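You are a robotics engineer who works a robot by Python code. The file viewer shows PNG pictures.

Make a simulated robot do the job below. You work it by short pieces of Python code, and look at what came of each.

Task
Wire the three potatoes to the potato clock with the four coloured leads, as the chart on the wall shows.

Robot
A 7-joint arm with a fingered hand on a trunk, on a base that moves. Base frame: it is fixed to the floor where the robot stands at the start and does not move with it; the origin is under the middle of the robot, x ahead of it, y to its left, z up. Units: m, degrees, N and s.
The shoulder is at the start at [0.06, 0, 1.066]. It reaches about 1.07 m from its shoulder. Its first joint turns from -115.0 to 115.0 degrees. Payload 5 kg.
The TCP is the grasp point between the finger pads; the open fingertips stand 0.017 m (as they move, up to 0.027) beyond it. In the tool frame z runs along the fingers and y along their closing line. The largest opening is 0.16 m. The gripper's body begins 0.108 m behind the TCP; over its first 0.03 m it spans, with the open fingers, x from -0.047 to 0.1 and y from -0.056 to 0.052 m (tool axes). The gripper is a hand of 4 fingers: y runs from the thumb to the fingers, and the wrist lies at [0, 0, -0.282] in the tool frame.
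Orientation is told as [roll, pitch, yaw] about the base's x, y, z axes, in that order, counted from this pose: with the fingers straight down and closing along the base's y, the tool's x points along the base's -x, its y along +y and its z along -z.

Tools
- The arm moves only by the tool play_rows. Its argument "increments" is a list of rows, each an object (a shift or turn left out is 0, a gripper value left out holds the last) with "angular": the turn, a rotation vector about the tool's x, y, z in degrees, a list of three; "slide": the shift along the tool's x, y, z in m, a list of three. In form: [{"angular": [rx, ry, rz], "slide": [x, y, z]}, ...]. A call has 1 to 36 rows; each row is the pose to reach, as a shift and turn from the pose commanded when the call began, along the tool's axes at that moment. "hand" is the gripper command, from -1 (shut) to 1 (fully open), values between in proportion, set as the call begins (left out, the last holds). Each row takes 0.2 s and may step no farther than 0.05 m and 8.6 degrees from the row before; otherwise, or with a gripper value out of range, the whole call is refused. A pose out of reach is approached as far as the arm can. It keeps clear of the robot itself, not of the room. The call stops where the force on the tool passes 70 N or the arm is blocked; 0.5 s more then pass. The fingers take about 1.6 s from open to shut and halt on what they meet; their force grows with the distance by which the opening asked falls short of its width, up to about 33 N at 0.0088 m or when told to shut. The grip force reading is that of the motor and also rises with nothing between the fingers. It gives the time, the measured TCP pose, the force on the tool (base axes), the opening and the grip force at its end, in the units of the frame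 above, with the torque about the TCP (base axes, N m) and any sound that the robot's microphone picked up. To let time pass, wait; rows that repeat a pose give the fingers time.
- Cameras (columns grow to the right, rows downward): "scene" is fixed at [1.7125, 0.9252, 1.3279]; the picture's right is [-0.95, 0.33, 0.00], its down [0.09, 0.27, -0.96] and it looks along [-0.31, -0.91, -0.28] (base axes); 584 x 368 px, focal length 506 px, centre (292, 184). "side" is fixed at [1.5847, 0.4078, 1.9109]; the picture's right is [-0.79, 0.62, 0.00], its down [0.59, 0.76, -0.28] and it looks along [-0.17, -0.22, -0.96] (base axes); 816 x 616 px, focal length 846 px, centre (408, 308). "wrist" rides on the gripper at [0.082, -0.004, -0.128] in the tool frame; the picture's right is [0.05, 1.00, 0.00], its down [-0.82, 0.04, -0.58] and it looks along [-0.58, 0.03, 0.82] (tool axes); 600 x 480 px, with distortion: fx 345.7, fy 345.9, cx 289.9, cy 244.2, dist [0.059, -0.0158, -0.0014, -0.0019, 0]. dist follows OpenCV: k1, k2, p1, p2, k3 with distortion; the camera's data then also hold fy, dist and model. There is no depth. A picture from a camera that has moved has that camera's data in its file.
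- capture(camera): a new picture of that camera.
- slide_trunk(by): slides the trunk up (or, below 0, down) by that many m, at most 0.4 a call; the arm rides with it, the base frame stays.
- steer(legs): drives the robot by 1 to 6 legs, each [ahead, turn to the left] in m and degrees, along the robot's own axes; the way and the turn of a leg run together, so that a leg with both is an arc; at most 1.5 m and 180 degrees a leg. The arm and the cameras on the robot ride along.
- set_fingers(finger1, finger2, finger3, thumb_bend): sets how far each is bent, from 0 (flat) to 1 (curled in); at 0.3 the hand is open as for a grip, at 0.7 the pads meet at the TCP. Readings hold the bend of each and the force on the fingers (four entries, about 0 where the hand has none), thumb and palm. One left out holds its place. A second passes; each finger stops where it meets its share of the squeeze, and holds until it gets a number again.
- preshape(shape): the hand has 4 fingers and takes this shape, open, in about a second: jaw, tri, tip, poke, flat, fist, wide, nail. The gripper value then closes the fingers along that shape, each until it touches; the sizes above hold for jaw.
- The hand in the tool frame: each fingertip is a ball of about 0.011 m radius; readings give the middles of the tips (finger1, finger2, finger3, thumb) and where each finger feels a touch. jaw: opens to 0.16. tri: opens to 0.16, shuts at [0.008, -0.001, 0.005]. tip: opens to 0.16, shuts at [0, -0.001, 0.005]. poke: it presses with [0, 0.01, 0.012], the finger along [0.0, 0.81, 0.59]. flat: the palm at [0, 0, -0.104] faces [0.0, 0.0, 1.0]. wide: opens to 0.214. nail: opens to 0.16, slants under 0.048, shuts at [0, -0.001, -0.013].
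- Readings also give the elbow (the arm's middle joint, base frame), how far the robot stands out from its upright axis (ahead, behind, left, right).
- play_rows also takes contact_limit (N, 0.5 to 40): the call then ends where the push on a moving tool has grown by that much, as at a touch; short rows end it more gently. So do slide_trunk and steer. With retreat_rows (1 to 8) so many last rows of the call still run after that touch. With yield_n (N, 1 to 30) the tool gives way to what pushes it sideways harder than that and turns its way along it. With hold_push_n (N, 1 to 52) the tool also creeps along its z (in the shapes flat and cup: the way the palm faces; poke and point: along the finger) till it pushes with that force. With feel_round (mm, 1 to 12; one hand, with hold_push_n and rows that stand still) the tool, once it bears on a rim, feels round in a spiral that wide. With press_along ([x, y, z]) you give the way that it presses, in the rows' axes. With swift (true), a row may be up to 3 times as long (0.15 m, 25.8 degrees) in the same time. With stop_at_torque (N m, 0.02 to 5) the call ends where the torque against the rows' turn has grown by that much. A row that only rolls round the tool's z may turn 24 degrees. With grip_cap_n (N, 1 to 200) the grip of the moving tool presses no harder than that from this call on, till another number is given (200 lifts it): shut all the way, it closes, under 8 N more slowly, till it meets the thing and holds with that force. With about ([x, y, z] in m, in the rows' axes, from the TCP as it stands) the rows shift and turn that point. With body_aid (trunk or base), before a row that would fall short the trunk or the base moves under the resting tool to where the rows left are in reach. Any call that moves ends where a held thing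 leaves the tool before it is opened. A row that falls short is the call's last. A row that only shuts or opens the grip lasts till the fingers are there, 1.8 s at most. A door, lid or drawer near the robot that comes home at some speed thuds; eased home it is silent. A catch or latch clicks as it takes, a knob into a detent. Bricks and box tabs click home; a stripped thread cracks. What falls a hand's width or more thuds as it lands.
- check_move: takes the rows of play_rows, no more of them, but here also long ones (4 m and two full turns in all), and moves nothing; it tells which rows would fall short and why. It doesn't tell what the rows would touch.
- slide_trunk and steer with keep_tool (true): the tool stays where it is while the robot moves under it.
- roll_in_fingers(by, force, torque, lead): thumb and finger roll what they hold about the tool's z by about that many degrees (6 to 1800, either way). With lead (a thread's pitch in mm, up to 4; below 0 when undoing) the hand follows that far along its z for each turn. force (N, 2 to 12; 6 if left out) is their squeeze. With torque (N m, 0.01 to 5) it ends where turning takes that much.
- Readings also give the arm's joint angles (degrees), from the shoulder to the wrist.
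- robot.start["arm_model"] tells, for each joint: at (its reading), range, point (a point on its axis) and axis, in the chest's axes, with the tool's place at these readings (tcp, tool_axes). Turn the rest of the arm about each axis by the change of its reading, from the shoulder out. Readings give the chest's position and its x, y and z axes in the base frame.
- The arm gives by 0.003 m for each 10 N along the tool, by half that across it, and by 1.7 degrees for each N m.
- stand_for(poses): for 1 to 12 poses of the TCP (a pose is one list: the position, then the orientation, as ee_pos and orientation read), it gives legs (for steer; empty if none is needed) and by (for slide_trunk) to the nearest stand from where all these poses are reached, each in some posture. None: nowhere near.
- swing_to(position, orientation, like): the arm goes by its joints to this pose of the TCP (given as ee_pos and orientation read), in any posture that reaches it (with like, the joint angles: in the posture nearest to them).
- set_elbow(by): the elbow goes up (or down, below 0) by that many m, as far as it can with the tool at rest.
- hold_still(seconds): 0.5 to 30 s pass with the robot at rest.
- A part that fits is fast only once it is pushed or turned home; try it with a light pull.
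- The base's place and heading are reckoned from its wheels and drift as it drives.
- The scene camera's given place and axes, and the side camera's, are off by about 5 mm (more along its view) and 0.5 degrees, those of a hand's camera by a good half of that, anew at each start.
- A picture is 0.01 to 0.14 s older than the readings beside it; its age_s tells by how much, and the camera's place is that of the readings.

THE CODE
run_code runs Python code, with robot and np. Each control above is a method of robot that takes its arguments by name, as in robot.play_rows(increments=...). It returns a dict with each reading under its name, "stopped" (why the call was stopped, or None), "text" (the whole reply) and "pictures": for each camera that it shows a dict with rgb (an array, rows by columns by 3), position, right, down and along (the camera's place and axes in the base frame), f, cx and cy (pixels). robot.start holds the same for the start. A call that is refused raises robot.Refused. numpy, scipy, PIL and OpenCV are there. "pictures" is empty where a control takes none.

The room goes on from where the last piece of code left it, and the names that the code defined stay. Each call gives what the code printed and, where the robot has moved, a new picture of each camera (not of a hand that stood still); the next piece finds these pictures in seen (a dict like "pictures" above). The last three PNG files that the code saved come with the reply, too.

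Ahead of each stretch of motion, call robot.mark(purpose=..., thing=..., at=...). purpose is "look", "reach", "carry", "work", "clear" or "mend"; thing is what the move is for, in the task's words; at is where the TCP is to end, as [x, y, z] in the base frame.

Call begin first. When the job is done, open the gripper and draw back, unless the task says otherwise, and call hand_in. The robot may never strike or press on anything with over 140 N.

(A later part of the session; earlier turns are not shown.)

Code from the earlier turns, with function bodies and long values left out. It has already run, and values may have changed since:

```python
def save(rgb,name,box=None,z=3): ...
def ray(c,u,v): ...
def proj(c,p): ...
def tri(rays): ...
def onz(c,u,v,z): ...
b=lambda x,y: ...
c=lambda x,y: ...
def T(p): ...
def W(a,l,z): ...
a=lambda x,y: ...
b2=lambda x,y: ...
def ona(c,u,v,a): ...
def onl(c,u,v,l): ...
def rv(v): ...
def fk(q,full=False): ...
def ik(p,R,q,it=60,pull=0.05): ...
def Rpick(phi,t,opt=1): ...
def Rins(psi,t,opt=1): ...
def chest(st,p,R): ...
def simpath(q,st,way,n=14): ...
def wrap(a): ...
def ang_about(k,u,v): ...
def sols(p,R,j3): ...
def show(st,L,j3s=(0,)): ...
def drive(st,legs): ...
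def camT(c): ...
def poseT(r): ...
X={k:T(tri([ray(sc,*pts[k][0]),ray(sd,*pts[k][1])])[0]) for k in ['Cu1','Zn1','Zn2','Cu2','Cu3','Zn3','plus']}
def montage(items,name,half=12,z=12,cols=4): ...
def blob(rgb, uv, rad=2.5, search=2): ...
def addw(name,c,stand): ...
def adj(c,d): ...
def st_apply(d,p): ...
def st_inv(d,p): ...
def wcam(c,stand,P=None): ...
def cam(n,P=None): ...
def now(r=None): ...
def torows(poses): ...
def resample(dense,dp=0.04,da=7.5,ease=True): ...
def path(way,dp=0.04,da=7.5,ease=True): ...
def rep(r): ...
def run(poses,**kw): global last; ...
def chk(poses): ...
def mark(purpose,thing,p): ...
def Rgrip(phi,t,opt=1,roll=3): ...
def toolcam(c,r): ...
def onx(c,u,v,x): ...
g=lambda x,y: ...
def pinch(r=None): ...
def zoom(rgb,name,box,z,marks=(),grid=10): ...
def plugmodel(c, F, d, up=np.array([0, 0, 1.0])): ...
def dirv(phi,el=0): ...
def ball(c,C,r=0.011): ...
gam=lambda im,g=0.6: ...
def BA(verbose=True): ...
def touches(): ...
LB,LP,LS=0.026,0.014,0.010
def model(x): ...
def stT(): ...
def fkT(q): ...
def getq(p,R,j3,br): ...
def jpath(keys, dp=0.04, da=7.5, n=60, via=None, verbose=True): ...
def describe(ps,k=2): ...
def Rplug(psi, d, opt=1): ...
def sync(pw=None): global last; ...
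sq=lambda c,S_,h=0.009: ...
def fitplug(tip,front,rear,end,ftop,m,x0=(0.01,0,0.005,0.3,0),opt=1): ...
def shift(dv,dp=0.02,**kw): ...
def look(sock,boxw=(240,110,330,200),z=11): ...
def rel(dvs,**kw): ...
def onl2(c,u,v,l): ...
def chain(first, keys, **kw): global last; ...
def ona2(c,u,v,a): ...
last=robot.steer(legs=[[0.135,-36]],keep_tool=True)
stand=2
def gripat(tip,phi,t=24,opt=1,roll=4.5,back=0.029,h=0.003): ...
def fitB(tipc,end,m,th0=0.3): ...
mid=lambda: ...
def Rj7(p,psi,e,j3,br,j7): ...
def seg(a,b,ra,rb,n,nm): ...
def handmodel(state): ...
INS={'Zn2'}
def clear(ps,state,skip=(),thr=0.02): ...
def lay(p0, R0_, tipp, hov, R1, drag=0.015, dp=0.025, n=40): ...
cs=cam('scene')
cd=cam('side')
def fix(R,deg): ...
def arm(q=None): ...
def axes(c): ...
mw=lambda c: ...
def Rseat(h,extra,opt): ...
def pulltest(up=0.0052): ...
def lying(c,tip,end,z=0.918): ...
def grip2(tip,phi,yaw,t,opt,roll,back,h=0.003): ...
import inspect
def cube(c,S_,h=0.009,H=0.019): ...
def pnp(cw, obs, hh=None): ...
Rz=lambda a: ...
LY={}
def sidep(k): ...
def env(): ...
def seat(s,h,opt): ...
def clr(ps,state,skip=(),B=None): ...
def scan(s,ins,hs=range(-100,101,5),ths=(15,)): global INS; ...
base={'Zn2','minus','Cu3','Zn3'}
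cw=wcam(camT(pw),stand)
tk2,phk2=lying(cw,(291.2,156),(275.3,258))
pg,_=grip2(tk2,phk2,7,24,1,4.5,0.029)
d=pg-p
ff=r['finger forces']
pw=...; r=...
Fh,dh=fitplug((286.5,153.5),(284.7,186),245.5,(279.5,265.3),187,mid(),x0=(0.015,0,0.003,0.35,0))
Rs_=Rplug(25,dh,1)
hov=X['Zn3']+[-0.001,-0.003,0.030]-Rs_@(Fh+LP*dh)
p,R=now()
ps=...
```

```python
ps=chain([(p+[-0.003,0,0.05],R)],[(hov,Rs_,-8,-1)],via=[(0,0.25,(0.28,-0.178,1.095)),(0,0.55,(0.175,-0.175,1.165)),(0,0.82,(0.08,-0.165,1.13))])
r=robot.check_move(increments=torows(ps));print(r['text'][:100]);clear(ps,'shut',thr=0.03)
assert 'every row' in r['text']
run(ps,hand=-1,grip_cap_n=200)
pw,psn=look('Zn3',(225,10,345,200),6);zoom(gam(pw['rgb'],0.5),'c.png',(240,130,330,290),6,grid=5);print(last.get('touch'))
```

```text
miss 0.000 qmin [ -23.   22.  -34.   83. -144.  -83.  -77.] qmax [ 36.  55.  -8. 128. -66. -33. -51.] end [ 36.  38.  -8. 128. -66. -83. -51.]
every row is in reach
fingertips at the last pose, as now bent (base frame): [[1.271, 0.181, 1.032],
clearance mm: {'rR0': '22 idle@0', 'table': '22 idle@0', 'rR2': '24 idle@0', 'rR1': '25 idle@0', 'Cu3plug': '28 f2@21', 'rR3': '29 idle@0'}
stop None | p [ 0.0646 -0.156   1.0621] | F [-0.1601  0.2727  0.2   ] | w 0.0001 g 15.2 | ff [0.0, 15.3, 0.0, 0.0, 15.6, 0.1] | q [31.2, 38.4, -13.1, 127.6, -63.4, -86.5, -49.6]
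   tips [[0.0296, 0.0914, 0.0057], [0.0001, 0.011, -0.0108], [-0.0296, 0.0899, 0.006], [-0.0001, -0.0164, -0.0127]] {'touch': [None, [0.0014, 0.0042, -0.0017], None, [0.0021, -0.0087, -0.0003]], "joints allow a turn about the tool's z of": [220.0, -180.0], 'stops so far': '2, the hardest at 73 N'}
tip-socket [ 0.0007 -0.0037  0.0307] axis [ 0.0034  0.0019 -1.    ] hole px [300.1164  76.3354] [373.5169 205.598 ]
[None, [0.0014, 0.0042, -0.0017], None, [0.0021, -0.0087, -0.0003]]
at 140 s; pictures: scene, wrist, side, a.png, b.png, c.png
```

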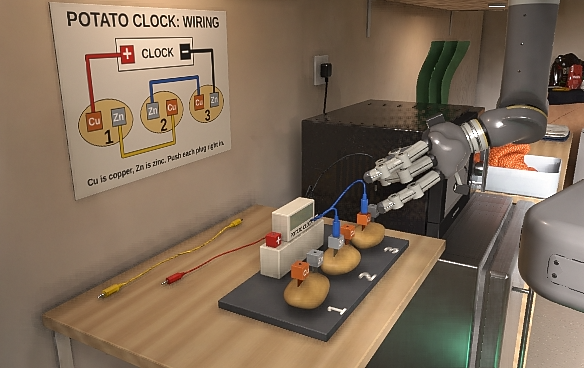

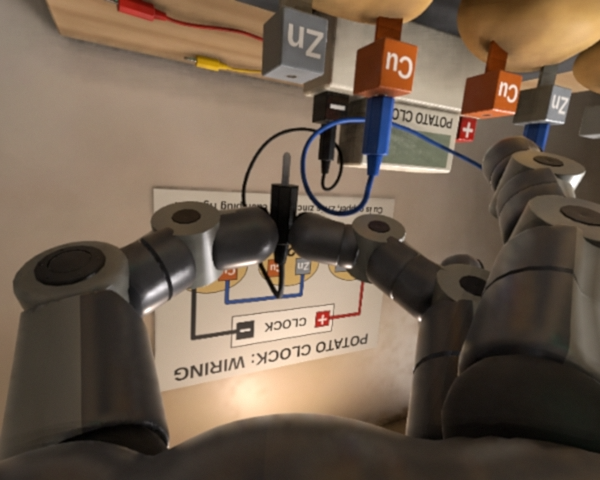

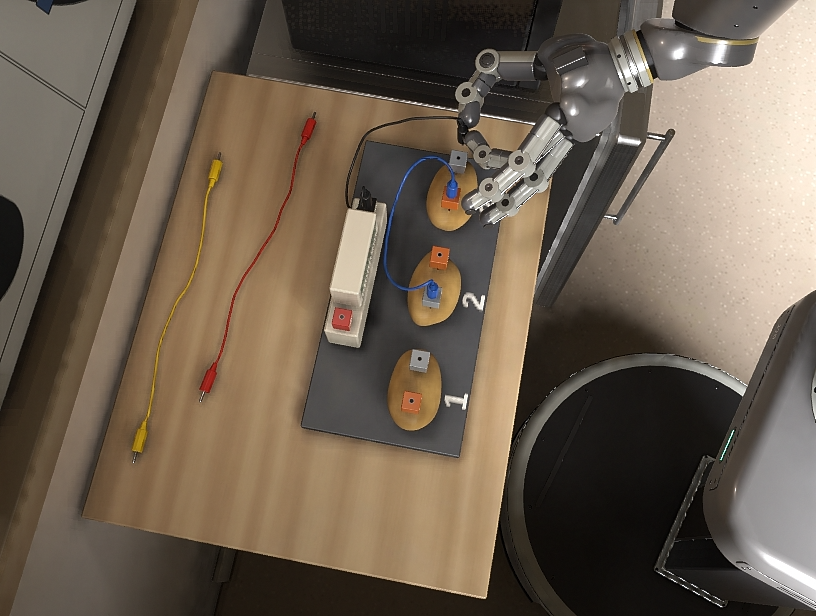

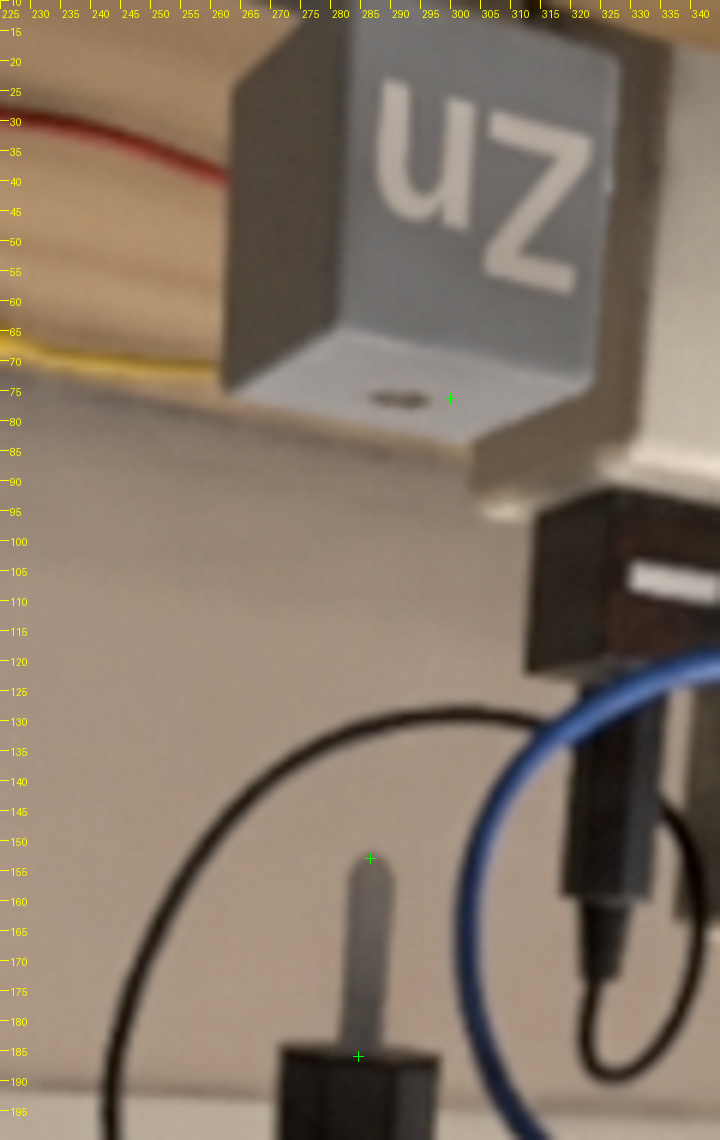

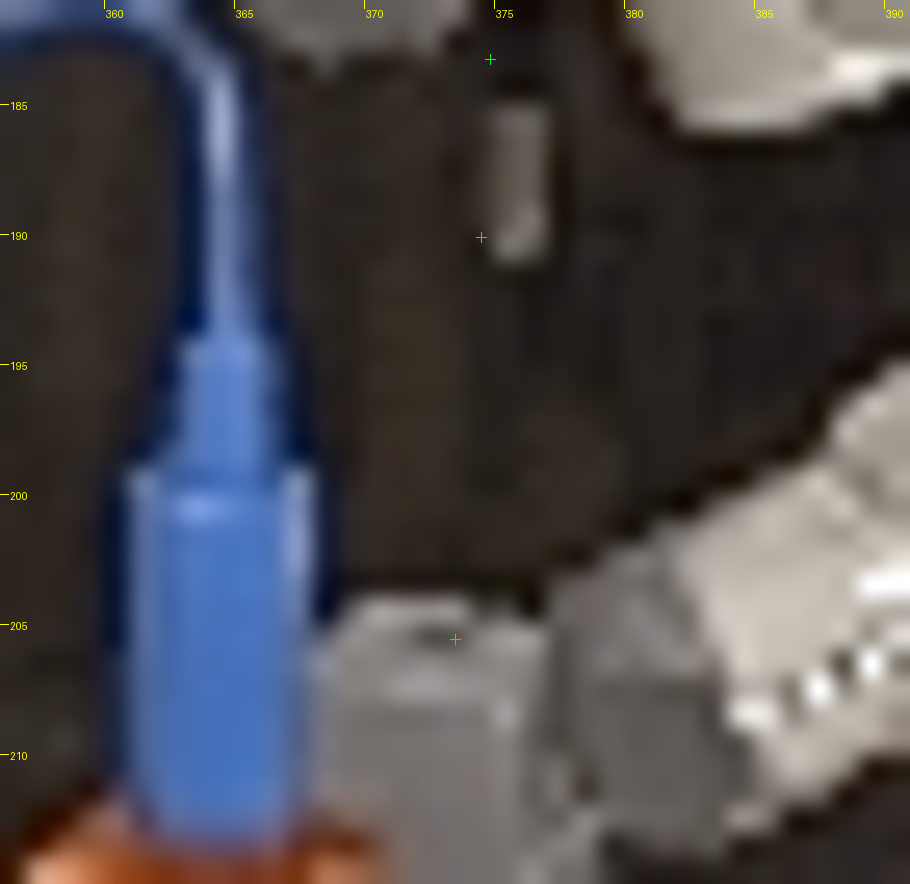

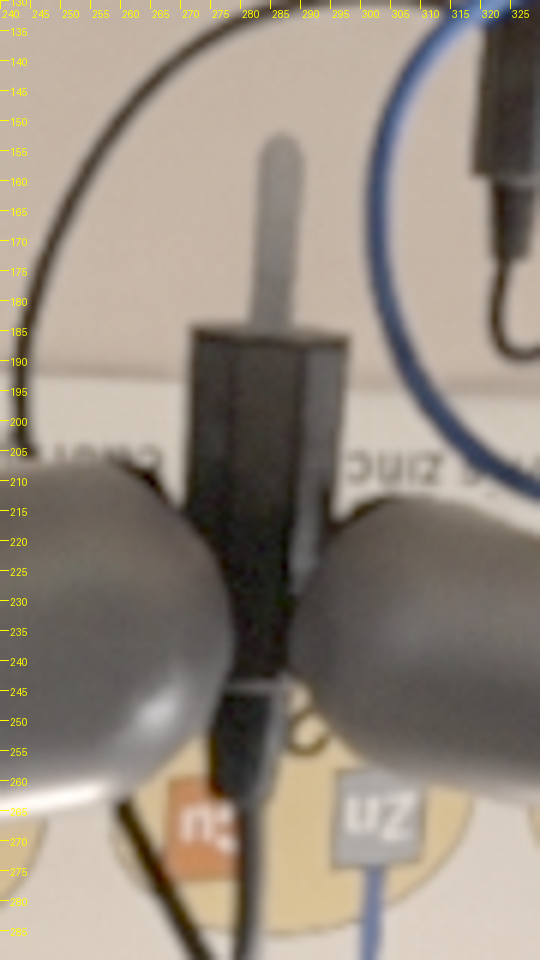

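```python
Fh,dh=fitplug((287,152),(284.7,185.3),244,(279.5,263.5),186.5,mid(),x0=(0.015,0,0.003,0.35,0))
cw=wcam(camT(pw),stand)
obs=[('Zn3',1,-1,0,262,75),('Zn3',-1,-1,0,281.3,64.5),('Zn3',-1,1,0,323.5,73.7),('Zn3',1,1,0,303,84),('Zn3',1,-1,1,263.5,25),('Zn3',-1,1,1,328,19.5),('Zn3',0,0,0,291.5,76.5)]
c2,p2,R2=pnp(cw,obs)
tipw=p2+R2@(Fh+LP*dh);print('tip-socket',tipw-X['Zn3'],R2@dh)
t_,e=tri([ray(c2,287,152),ray(cs,375.9,191.2)]);h_,e2=tri([ray(c2,291.5,76.5),ray(cs,372.8,205.5)]);print(t_-h_,h_-X['Zn3'],e,e2,R2.T@(t_-p2),Fh+LP*dh)
psd=robot.capture(camera='side')['pictures']['side'];u,v=proj(cd,X['Zn3']).astype(int)
zoom(gam(psd['rgb'],0.6),'a.png',(u-25,v-45,u+25,v+15),16,[proj(cd,X['Zn3']),proj(cd,t_),proj(cd,t_-LP*R2@dh),proj(cd,t_-(LP+LB)*R2@dh)],5)
```

```text
F [ 0.0162 -0.0024  0.0051] d [0.9262 0.0199 0.3765] theta 22.1 [ 0.2 -0.3 -0.5  0.2  0.   0.   0.2 -0.3  1.2  0.1 -0.3 -0.6]
shift mm [-2.5726  2.592   0.6862] turn [ 0.1936  0.1572 -0.1139] cube [ 9.615  19.2472] res [ 0.   0.9 -0.4  0.1  0.5  0.5 -1.4 -0.1  0.4 -0.4  0.2  0.3  0.7 -1.4]
tip-socket [-0.002  -0.0013  0.0308] [-0.0375 -0.008  -0.9993]
[-0.0042 -0.002   0.0302] [0.0014 0.0004 0.0001] [0.0005710336777219982, 0.0005710336777217039] [1.9521949399930378e-05, 1.9521949399925696e-05] [ 0.0299 -0.0019  0.0098] [ 0.0292 -0.0021  0.0104]
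at 140 s; pictures: a.png
```

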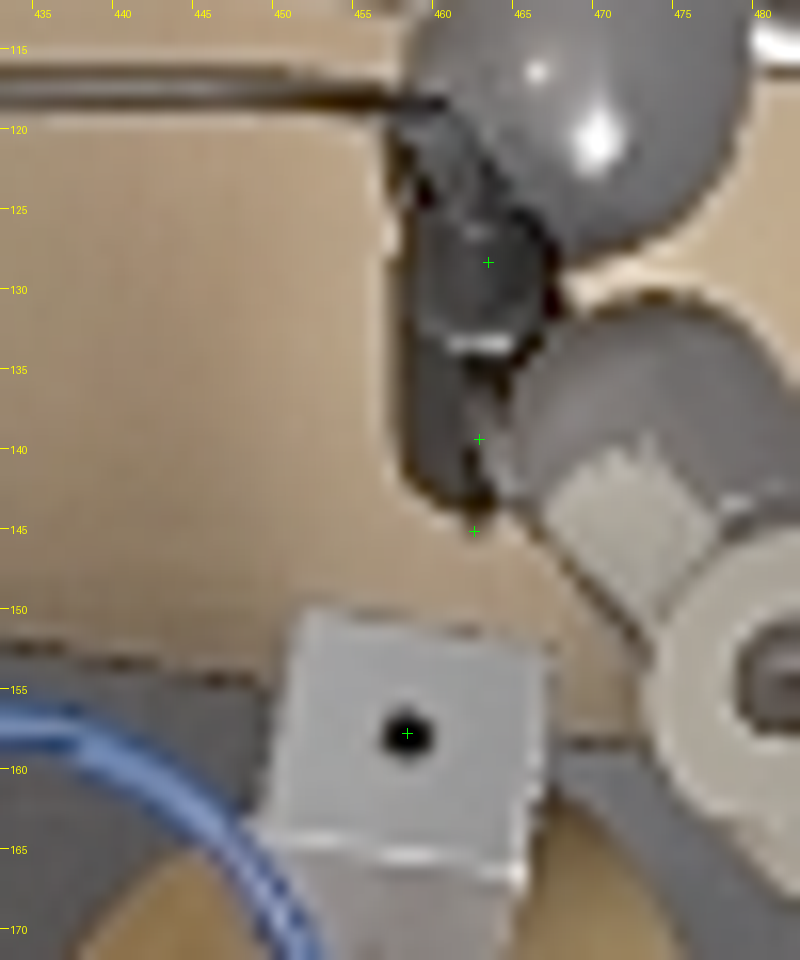

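```python
tipT=np.array([0.0297,-0.0019,0.010]);ax=np.array([-0.05,-0.008,-1]);ax/=np.linalg.norm(ax);dh=R2.T@ax;Fh=tipT-LP*dh
p,R=now();Q=rv(np.cross(ax,[0,0,-1.]));Rn=Q@R
pn=p+R@tipT+np.array([0.0032,0.0017,-0.0265])-Rn@tipT
ps=path([(p+(pn-p)*[0.9,0.9,0.5],Rn),(pn,Rn)],dp=0.014);clear([(pn-[0,0,0.018],Rn)],'shut',skip=('Zn3',))
run(ps)
pw,psn=look('Zn3',(240,75,340,190),9);print(now()[0]-pn)
p,R=now();psd=robot.capture(camera='side')['pictures']['side'];u,v=proj(cd,X['Zn3']).astype(int)
zoom(gam(psd['rgb'],0.6),'c.png',(u-25,v-35,u+25,v+15),18,[proj(cd,X['Zn3']+[0,0,0.018]),proj(cd,X['Zn3']+[0,0,0.044])],5)
```

```text
clearance mm: {'Cu3plug': '12 f2@0', 'Cu3': '17 f2@0'}
stop None | p [ 0.0673 -0.1557  1.0351] | F [-1.1105  0.7048 -1.    ] | w 0.0001 g 14.4 | ff [0.0, 14.7, 0.0, 0.1, 15.1, 0.0] | q [33.4, 44.1, -11.1, 126.3, -59.8, -89.3, -54.0]
   tips [[0.0298, 0.093, 0.0051], [0.0001, 0.011, -0.0108], [-0.0306, 0.0937, 0.005], [-0.0001, -0.0164, -0.0127]] {'touch': [None, [0.001, 0.0044, -0.0009], None, [0.0022, -0.0086, -0.0015]], "joints allow a turn about the tool's z of": [230.0, -180.0], 'stops so far': '2, the hardest at 73 N'}
tip-socket [ 0.0017 -0.004   0.0041] axis [-0.0043 -0.0015 -1.    ] hole px [298.4754 141.8842] [373.5169 205.598 ]
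[-0.0011 -0.002   0.0007]
at 141 s; pictures: scene, wrist, side, a.png, b.png, c.png
```

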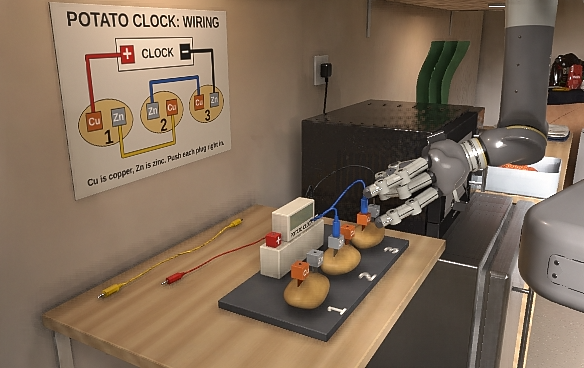

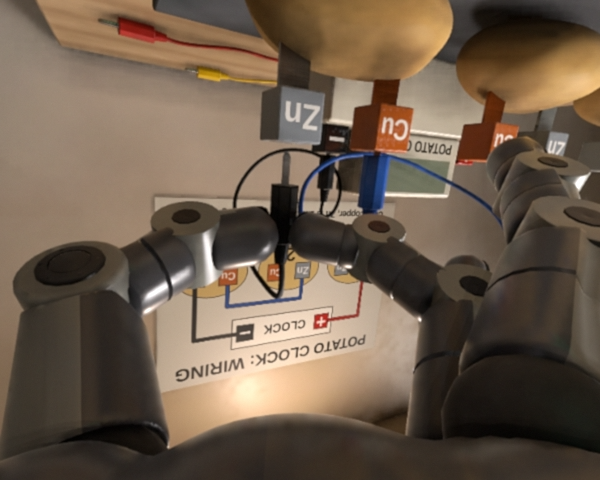

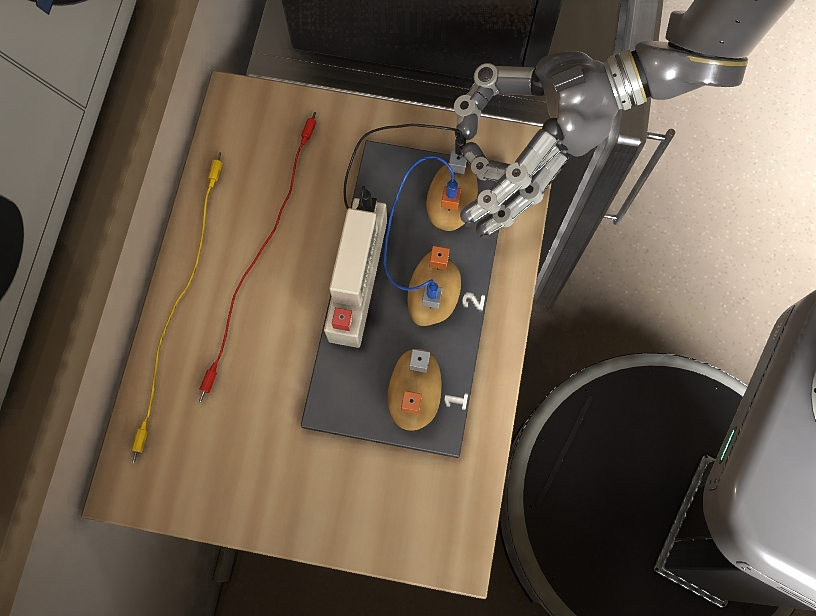

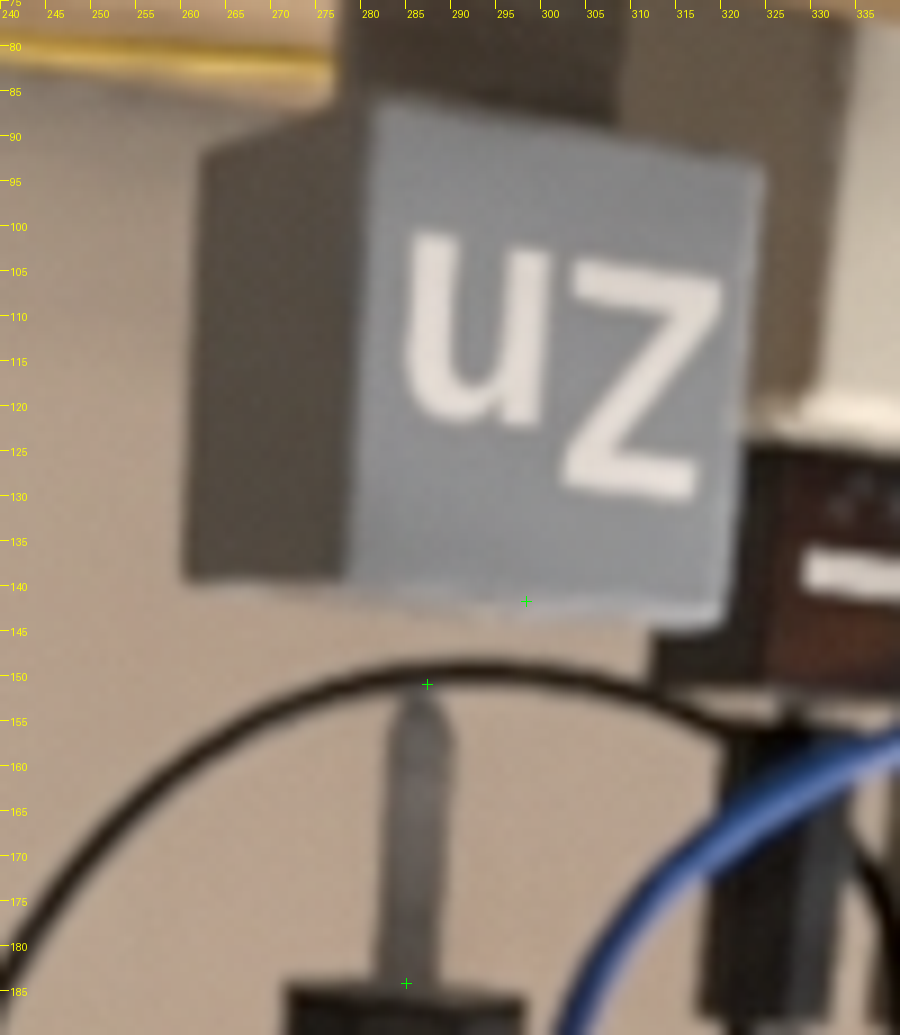

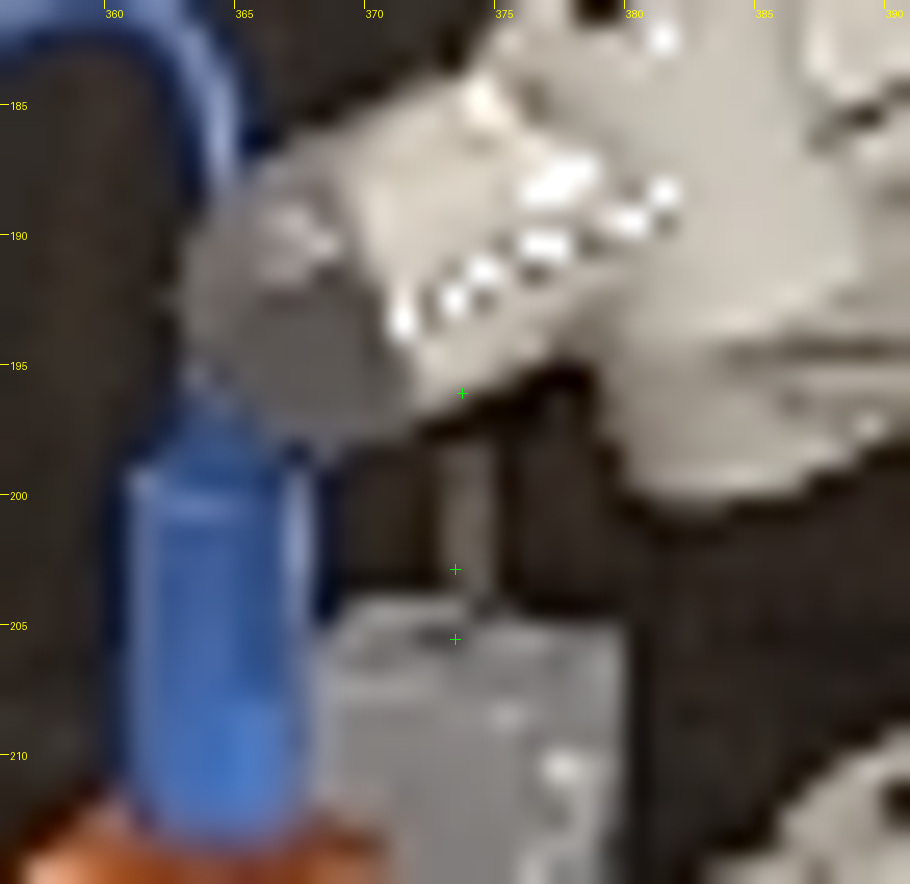

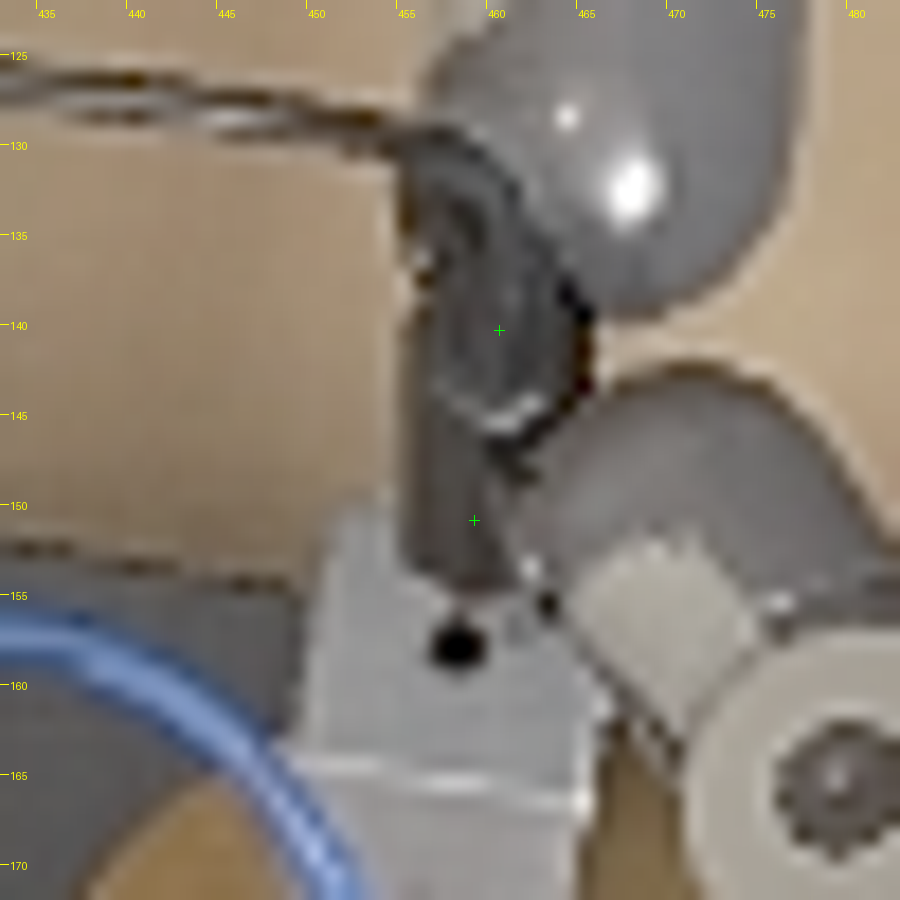

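```python
mark('work','black plug into Zn of potato 3',X['Zn3']+[0,0,0.017])
d=np.array([0.0003,0.0009,0]);z0=now()[0][2]
r=rel([d+[0,0,-z] for z in(0.002,0.005,0.008,0.011,0.014,0.017,0.0195,0.0215)],contact_limit=16)
pw,psn=look('Zn3',(235,100,335,215),9);print(z0-now()[0][2],r.get('heard'))
```

```text
stop None | p [ 0.0658 -0.1556  1.0173] | F [ 1.3934 -1.7489  9.4   ] | w 0.0 g 33.0 | ff [0.0, 27.9, 0.1, 0.0, 30.9, 0.1] | q [33.6, 47.0, -10.6, 125.4, -58.6, -89.6, -56.2]
   tips [[0.0304, 0.0937, 0.0044], [0.0001, 0.011, -0.0108], [-0.0299, 0.0954, 0.0032], [-0.0002, -0.0168, -0.012]] {'touch': [None, [0.0015, 0.0041, -0.0012], None, [0.0026, -0.0096, -0.0017]], "joints allow a turn about the tool's z of": [230.0, -170.0], 'heard': 'snap', 'stops so far': '2, the hardest at 73 N'}
tip-socket [ 0.0042 -0.0026 -0.015 ] axis [-0.     -0.0052 -1.    ] hole px [294.3836 187.6961] [373.5169 205.598 ]
0.019068165488579814 snap
at 143 s; pictures: scene, wrist, side, a.png, b.png
```

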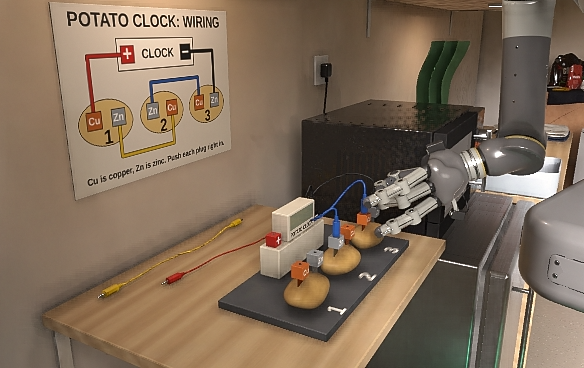

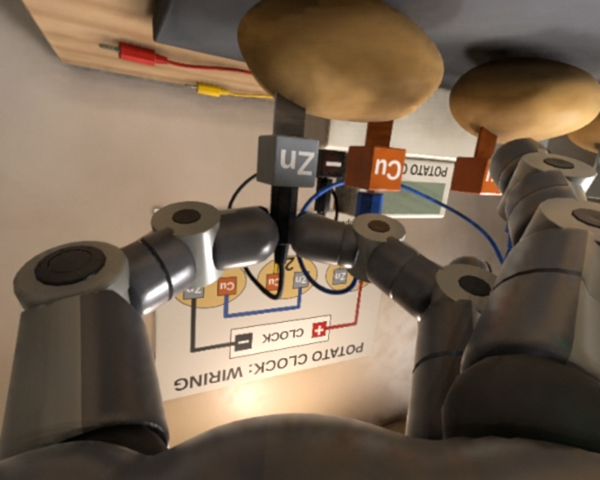

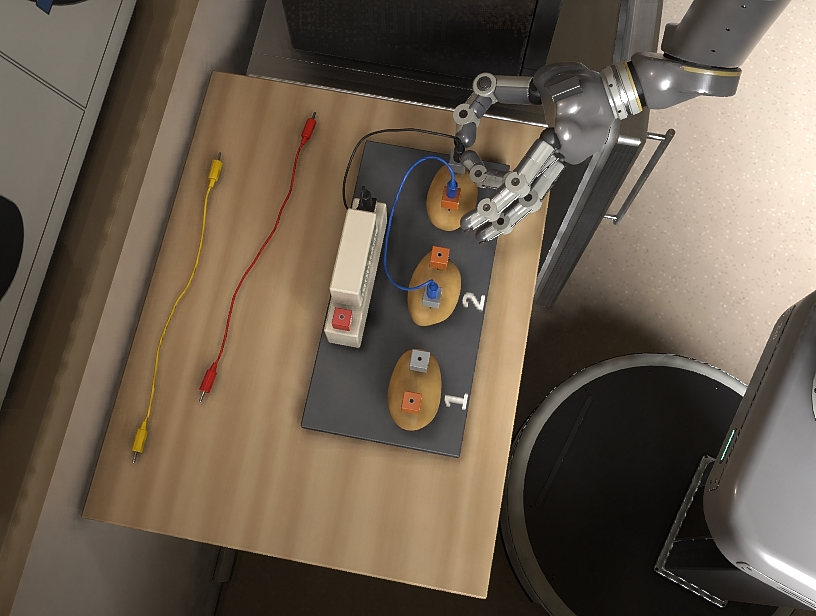

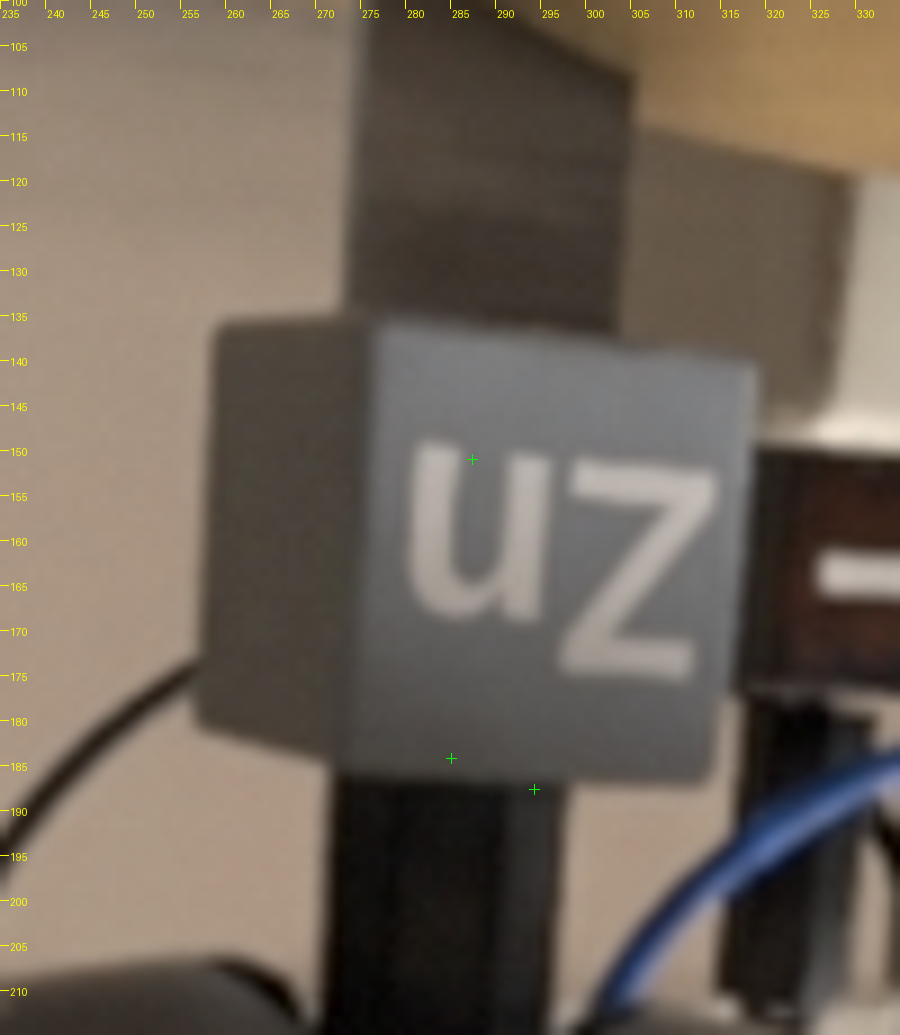

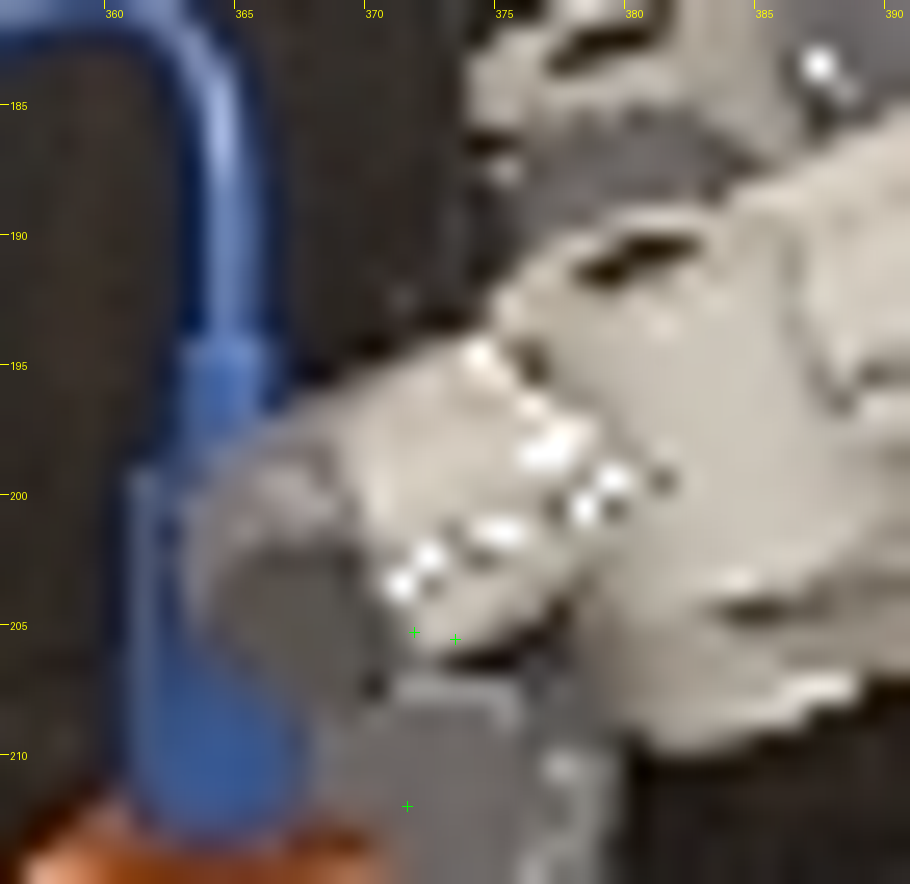

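```python
f,dz=pulltest(0.005);print(f,dz)
if f<-2.5:
    INS.add('Zn3');mark('clear','black plug in Zn of potato 3',now()[0])
    rel([(0,0,-0.0015)]*3,hand=-0.72);sync()
```

```text
stop None | p [ 0.066  -0.1556  1.0175] | F [-0.5251 -2.7284 -4.8   ] | w 0.0 g 33.4 | ff [0.0, 26.7, 0.1, 0.0, 29.4, 0.1] | q [33.5, 46.6, -10.7, 125.7, -58.7, -89.2, -55.9]
   tips [[0.0304, 0.0937, 0.0044], [0.0002, 0.0113, -0.0099], [-0.0299, 0.0954, 0.0032], [-0.0002, -0.0168, -0.012]] {'mean force': [-1.96, -1.77, -4.93], 'touch': [None, [0.0007, 0.0039, -0.0014], None, [0.0016, -0.0088, 0.0004]], "joints allow a turn about the tool's z of": [230.0, -170.0], 'stops so far': '2, the hardest at 73 N'}
moved up by 0.0006
-4.93 0.0006257219157510541
stop None | p [ 0.0664 -0.1532  1.0164] | F [ 0.8188 -0.5827  0.4   ] | w 0.0198 g 0.0 | ff [0.0, 0.0, 0.0, 0.0, 0.0, 0.0] | q [33.6, 46.7, -10.6, 125.7, -58.8, -89.4, -56.0]
   tips [[0.0304, 0.1133, -0.0047], [0.0003, 0.0219, -0.0105], [-0.03, 0.1133, -0.0059], [-0.0003, -0.0248, -0.0136]] {'mean force': [-0.52, -0.22, -0.03], "joints allow a turn about the tool's z of": [230.0, -170.0], 'stops so far': '2, the hardest at 73 N'}
at 145 s; pictures: scene, wrist, side
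```

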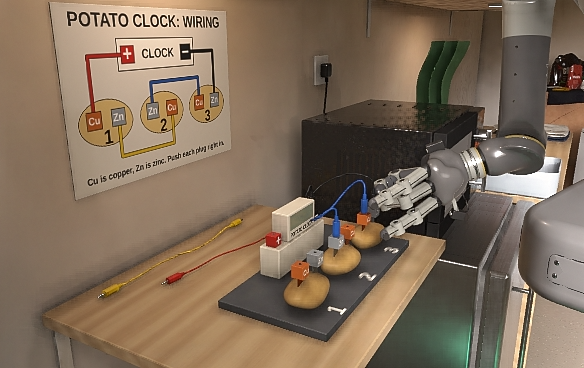

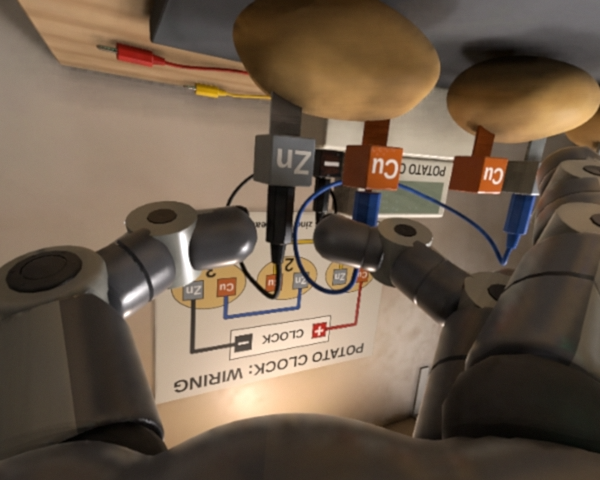

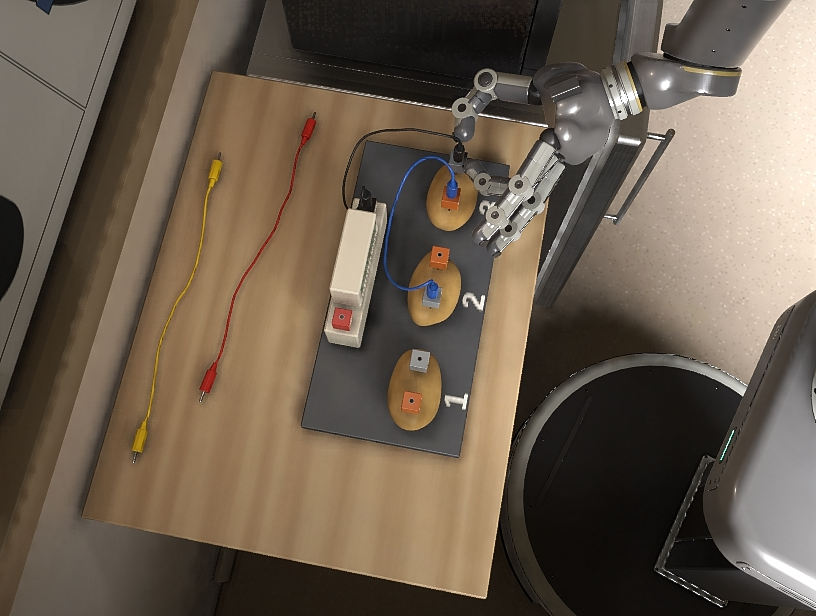

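```python
scan('Cu2',base|{'Cu1','plus'},hs=range(-85,20,5),ths=(14,22));scan('Zn1',base|{'Cu1','plus','Cu2'},hs=range(-100,20,5),ths=(14,22))
psd=robot.capture(camera='side')['pictures']['side']
tr,phr=LY['rR']
zoom(gam(psd['rgb'],0.7),'a.png',(280,95,400,215),8,plugmodel(cd,tr-LP*dirv(phr),dirv(phr)),5)
pg,Rg=gripat(tr,phr,22,-1);p,R=now();hd=dirv(25);hv=pg+[0,0,0.017]
p1=p-0.035*hd+[0,0,0.012];p2=p-0.04*hd+[0,0,0.075]
ps=chain([(p1,R),(p2,R)],[(hv+[0.005,0,0.09],Rg,-3,1),(hv,Rg,-3,1)],via=[(0,0.35,(0.09,-0.19,1.16)),(0,0.72,(0.22,-0.2,1.13))])
chk(ps);clear(ps,'open',thr=0.03);describe(ps,2)
```

```text
Cu2 A 14 5:5/2 10:8/4 15:3/-0
Cu2 A 22 5:5/1 10:8/3 15:2/-1
Cu2 B 14 -75:1/1 -70:8/8 -65:12/12 -60:9/10 -55:5/8 -50:1/6
Cu2 B 22 -80:4/-1 -75:10/4 -70:14/10 -65:13/13 -60:10/11 -55:6/8 -50:1/6
Zn1 A 14 -90:2/20 -85:10/23 -80:18/21 -75:18/19 -70:15/18 -65:11/16 -60:6/13 -55:2/9 -50:-2/4 5:5/2 10:8/4 15:3/-0
Zn1 A 22 -90:2/24 -85:9/24 -80:18/22 -75:19/20 -70:15/18 -65:11/16 -60:7/13 -55:3/9 -50:-1/5 5:5/1 10:8/4 15:3/-1
Zn1 B 14 -100:19/21 -95:20/23 -90:21/23 -85:19/21 -80:17/19 -75:15/17 -70:14/15 -65:12/13 -60:9/10 -55:5/8 -50:1/6
Zn1 B 22 -100:20/22 -95:21/24 -90:21/25 -85:20/23 -80:18/20 -75:16/18 -70:14/16 -65:13/13 -60:10/11 -55:6/9 -50:1/7
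Traceback (most recent call last):
  File "code36", line 3, in getq
    s=sols(*chest(stT(),p,R),j3);return s[0] if br>0 else s[1]
  File "code8", line 10, in sols
    s=least_squares(f,[-np.degrees(np.arctan2(w[1],w[0]-.06))+j3*0.6,35,100],bounds=([-112,-18,12],[112,155,147]))
  File "code8", line 9, in f
    q=q0.copy();q[[0,1,3]]=x;q[2]=j3;return fk(q,True)[2][5]-w
                                            ~~^^^^^^^^
  File "code5", line 10, in fk
    P.append(R@pt[i]+t);A.append(R@ax[i])
                                 ~^~~~~~
ValueError: matmul: Input operand 1 does not have enough dimensions (has 0, gufunc core with signature (n?,k),(k,m?)->(n?,m?) requires 1)
at 145 s; pictures: a.png
```

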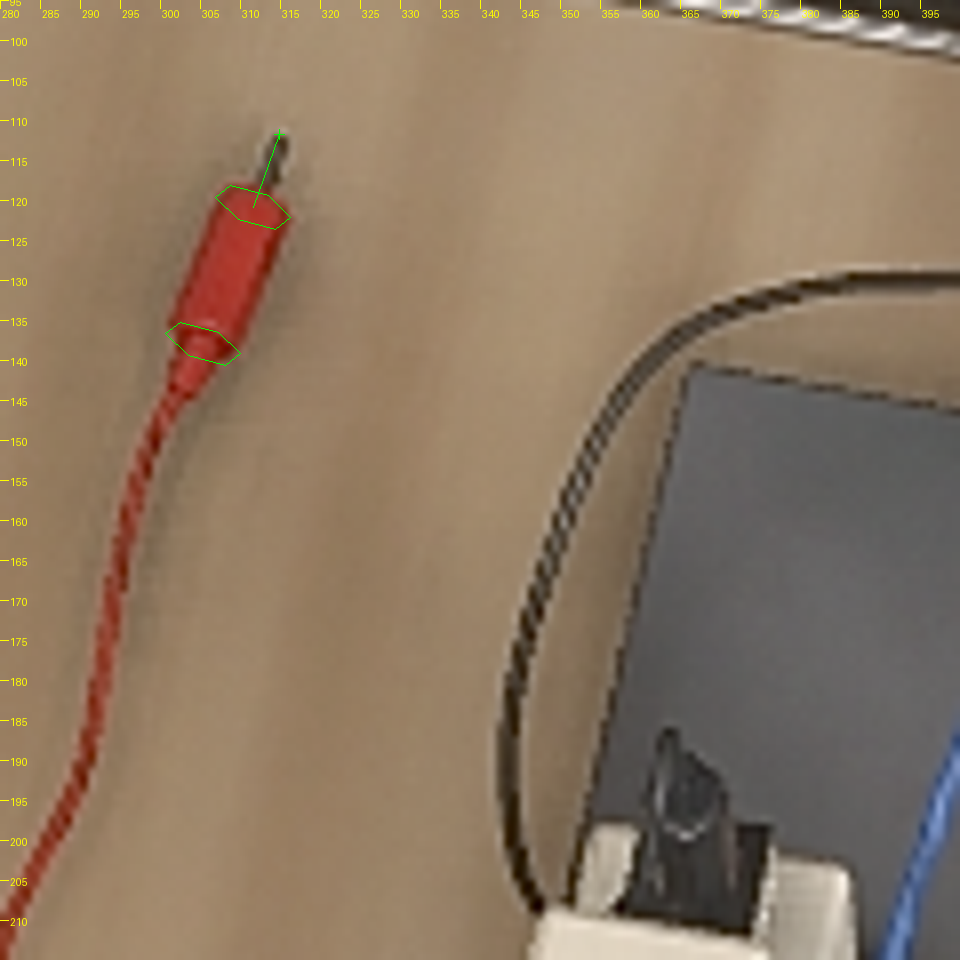

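```python
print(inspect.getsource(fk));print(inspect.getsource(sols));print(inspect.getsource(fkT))
ax=np.array(robot.start['arm_model']['axis']);ax=ax/np.linalg.norm(ax,axis=1)[:,None]
import types,dis
used=set()
def walk(co):
    for i in dis.get_instructions(co):
        if i.opname=='LOAD_GLOBAL':used.add(i.argval)
    for c_ in co.co_consts:
        if isinstance(c_,types.CodeType):walk(c_)
for k_,v_ in list(globals().items()):
    if isinstance(v_,types.FunctionType) and v_.__globals__ is globals():walk(v_.__code__)
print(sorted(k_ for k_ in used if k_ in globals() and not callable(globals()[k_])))
print(fkT(np.array(last['joint angles']))[0],now()[0],getq(*now(),last['joint angles'][2],-1).round())
```

```text
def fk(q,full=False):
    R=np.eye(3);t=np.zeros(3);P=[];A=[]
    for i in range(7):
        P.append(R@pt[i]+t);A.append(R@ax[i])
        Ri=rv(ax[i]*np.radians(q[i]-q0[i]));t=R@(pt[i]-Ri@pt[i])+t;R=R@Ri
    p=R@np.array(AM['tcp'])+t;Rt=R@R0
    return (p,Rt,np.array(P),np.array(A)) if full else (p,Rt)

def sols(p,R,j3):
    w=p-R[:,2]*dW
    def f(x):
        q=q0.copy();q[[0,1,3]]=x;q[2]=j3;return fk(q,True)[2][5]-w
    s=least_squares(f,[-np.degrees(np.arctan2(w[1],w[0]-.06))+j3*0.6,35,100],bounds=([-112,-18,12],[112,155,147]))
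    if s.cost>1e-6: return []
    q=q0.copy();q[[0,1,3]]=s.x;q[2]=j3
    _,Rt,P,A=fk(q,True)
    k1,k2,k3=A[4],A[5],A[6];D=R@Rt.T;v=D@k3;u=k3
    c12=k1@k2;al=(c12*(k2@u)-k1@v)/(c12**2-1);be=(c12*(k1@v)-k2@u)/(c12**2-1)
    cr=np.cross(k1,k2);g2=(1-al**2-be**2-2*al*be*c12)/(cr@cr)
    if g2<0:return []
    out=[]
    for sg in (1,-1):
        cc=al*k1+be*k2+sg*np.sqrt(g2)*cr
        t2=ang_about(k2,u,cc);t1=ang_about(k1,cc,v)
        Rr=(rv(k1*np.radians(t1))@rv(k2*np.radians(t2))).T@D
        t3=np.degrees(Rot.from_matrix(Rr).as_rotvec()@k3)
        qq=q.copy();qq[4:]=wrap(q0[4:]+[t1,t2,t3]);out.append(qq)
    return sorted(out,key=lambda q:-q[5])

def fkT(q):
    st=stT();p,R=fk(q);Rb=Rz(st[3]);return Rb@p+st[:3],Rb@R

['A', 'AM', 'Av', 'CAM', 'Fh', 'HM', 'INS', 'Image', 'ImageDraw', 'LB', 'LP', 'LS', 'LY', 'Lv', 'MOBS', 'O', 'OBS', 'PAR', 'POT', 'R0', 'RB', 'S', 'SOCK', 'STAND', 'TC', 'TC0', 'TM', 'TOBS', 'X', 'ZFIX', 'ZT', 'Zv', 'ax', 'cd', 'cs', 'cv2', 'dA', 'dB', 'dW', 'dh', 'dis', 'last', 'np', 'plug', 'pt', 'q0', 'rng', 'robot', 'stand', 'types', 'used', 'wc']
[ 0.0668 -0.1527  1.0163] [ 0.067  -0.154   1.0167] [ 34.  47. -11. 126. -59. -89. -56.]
at 145 s; pictures: none, as the robot has not moved
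```

```python
ps=chain([(p1,R),(p2,R)],[(hv+[0.005,0,0.09],Rg,-3,1),(hv,Rg,-3,1)],via=[(0,0.35,(0.09,-0.19,1.16)),(0,0.72,(0.22,-0.2,1.13))])
chk(ps);clear(ps,'open',thr=0.03);describe(ps,2)
```

```text
miss 0.000 qmin [ -3.   3. -11.  77. -69. -89. -48.] qmax [ 40.  57.  -3. 143. -40.  55.   0.] end [ -3.  57.  -3.  78. -41.  47.   0.]
25 every row is in reach
fingertips at the last pose, as now bent (base frame): [[1.433, -0.172, 0.935], [1.359, -0.112, 0.945], [1.387, -0.202, 0.959], [1.332, -0.073, 0.943]]
clearance mm: {'wall': '10 idle@21', 'Zn3plug': '13 f2@0', 'rR3': '13 thumb@24', 'rR4': '14 thumb@24', 'rR2': '15 thumb@24', 'rR5': '17 thumb@24', 'table': '18 thumb@24', 'Zn3': '19 f2@0', 'board': '24 thumb@24', 'Cu3plug': '26 f2@0', 'rR1': '26 thumb@24', 'Cu3': '29 f2@0', 'rR0': '30 thumb@24'}
[ 0.055 -0.16   1.019] z [ 0.85  0.38 -0.37] x [-0.33 -0.18 -0.93] low idle 0.977 cam 0.966
[ 0.031 -0.171  1.073] z [ 0.85  0.38 -0.37] x [-0.33 -0.18 -0.93] low idle 1.031 cam 1.020
[ 0.034 -0.174  1.104] z [ 0.86  0.24 -0.45] x [-0.44 -0.11 -0.89] low idle 1.068 cam 1.064
[ 0.043 -0.178  1.123] z [ 0.83  0.05 -0.56] x [-0.56 -0.01 -0.83] low idle 1.090 cam 1.101
[ 0.057 -0.183  1.144] z [ 0.75 -0.14 -0.65] x [-0.63  0.13 -0.76] low idle 1.111 cam 1.137
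[ 0.077 -0.188  1.157] z [ 0.64 -0.28 -0.72] x [-0.64  0.31 -0.7 ] low idle 1.127 cam 1.165
[ 0.102 -0.192  1.159] z [ 0.5  -0.37 -0.78] x [-0.6   0.5  -0.62] low idle 1.133 cam 1.181
[ 0.142 -0.196  1.154] z [ 0.37 -0.42 -0.83] x [-0.49  0.68 -0.55] low idle 1.131 cam 1.188
[ 0.19  -0.199  1.142] z [ 0.24 -0.43 -0.87] x [-0.31  0.81 -0.49] low idle 1.123 cam 1.186
[ 0.234 -0.2    1.118] z [ 0.14 -0.42 -0.9 ] x [-0.1   0.9  -0.43] low idle 1.104 cam 1.172
[ 0.27  -0.199  1.051] z [ 0.06 -0.39 -0.92] x [ 0.08  0.92 -0.38] low idle 1.038 cam 1.113
[ 0.274 -0.199  0.973] z [ 0.03 -0.38 -0.92] x [ 0.14  0.92 -0.37] low idle 0.959 cam 1.036
[ 0.27  -0.199  0.932] z [ 0.04 -0.38 -0.92] x [ 0.12  0.92 -0.37] low idle 0.919 cam 0.995
at 145 s; pictures: scene, wrist, side
```

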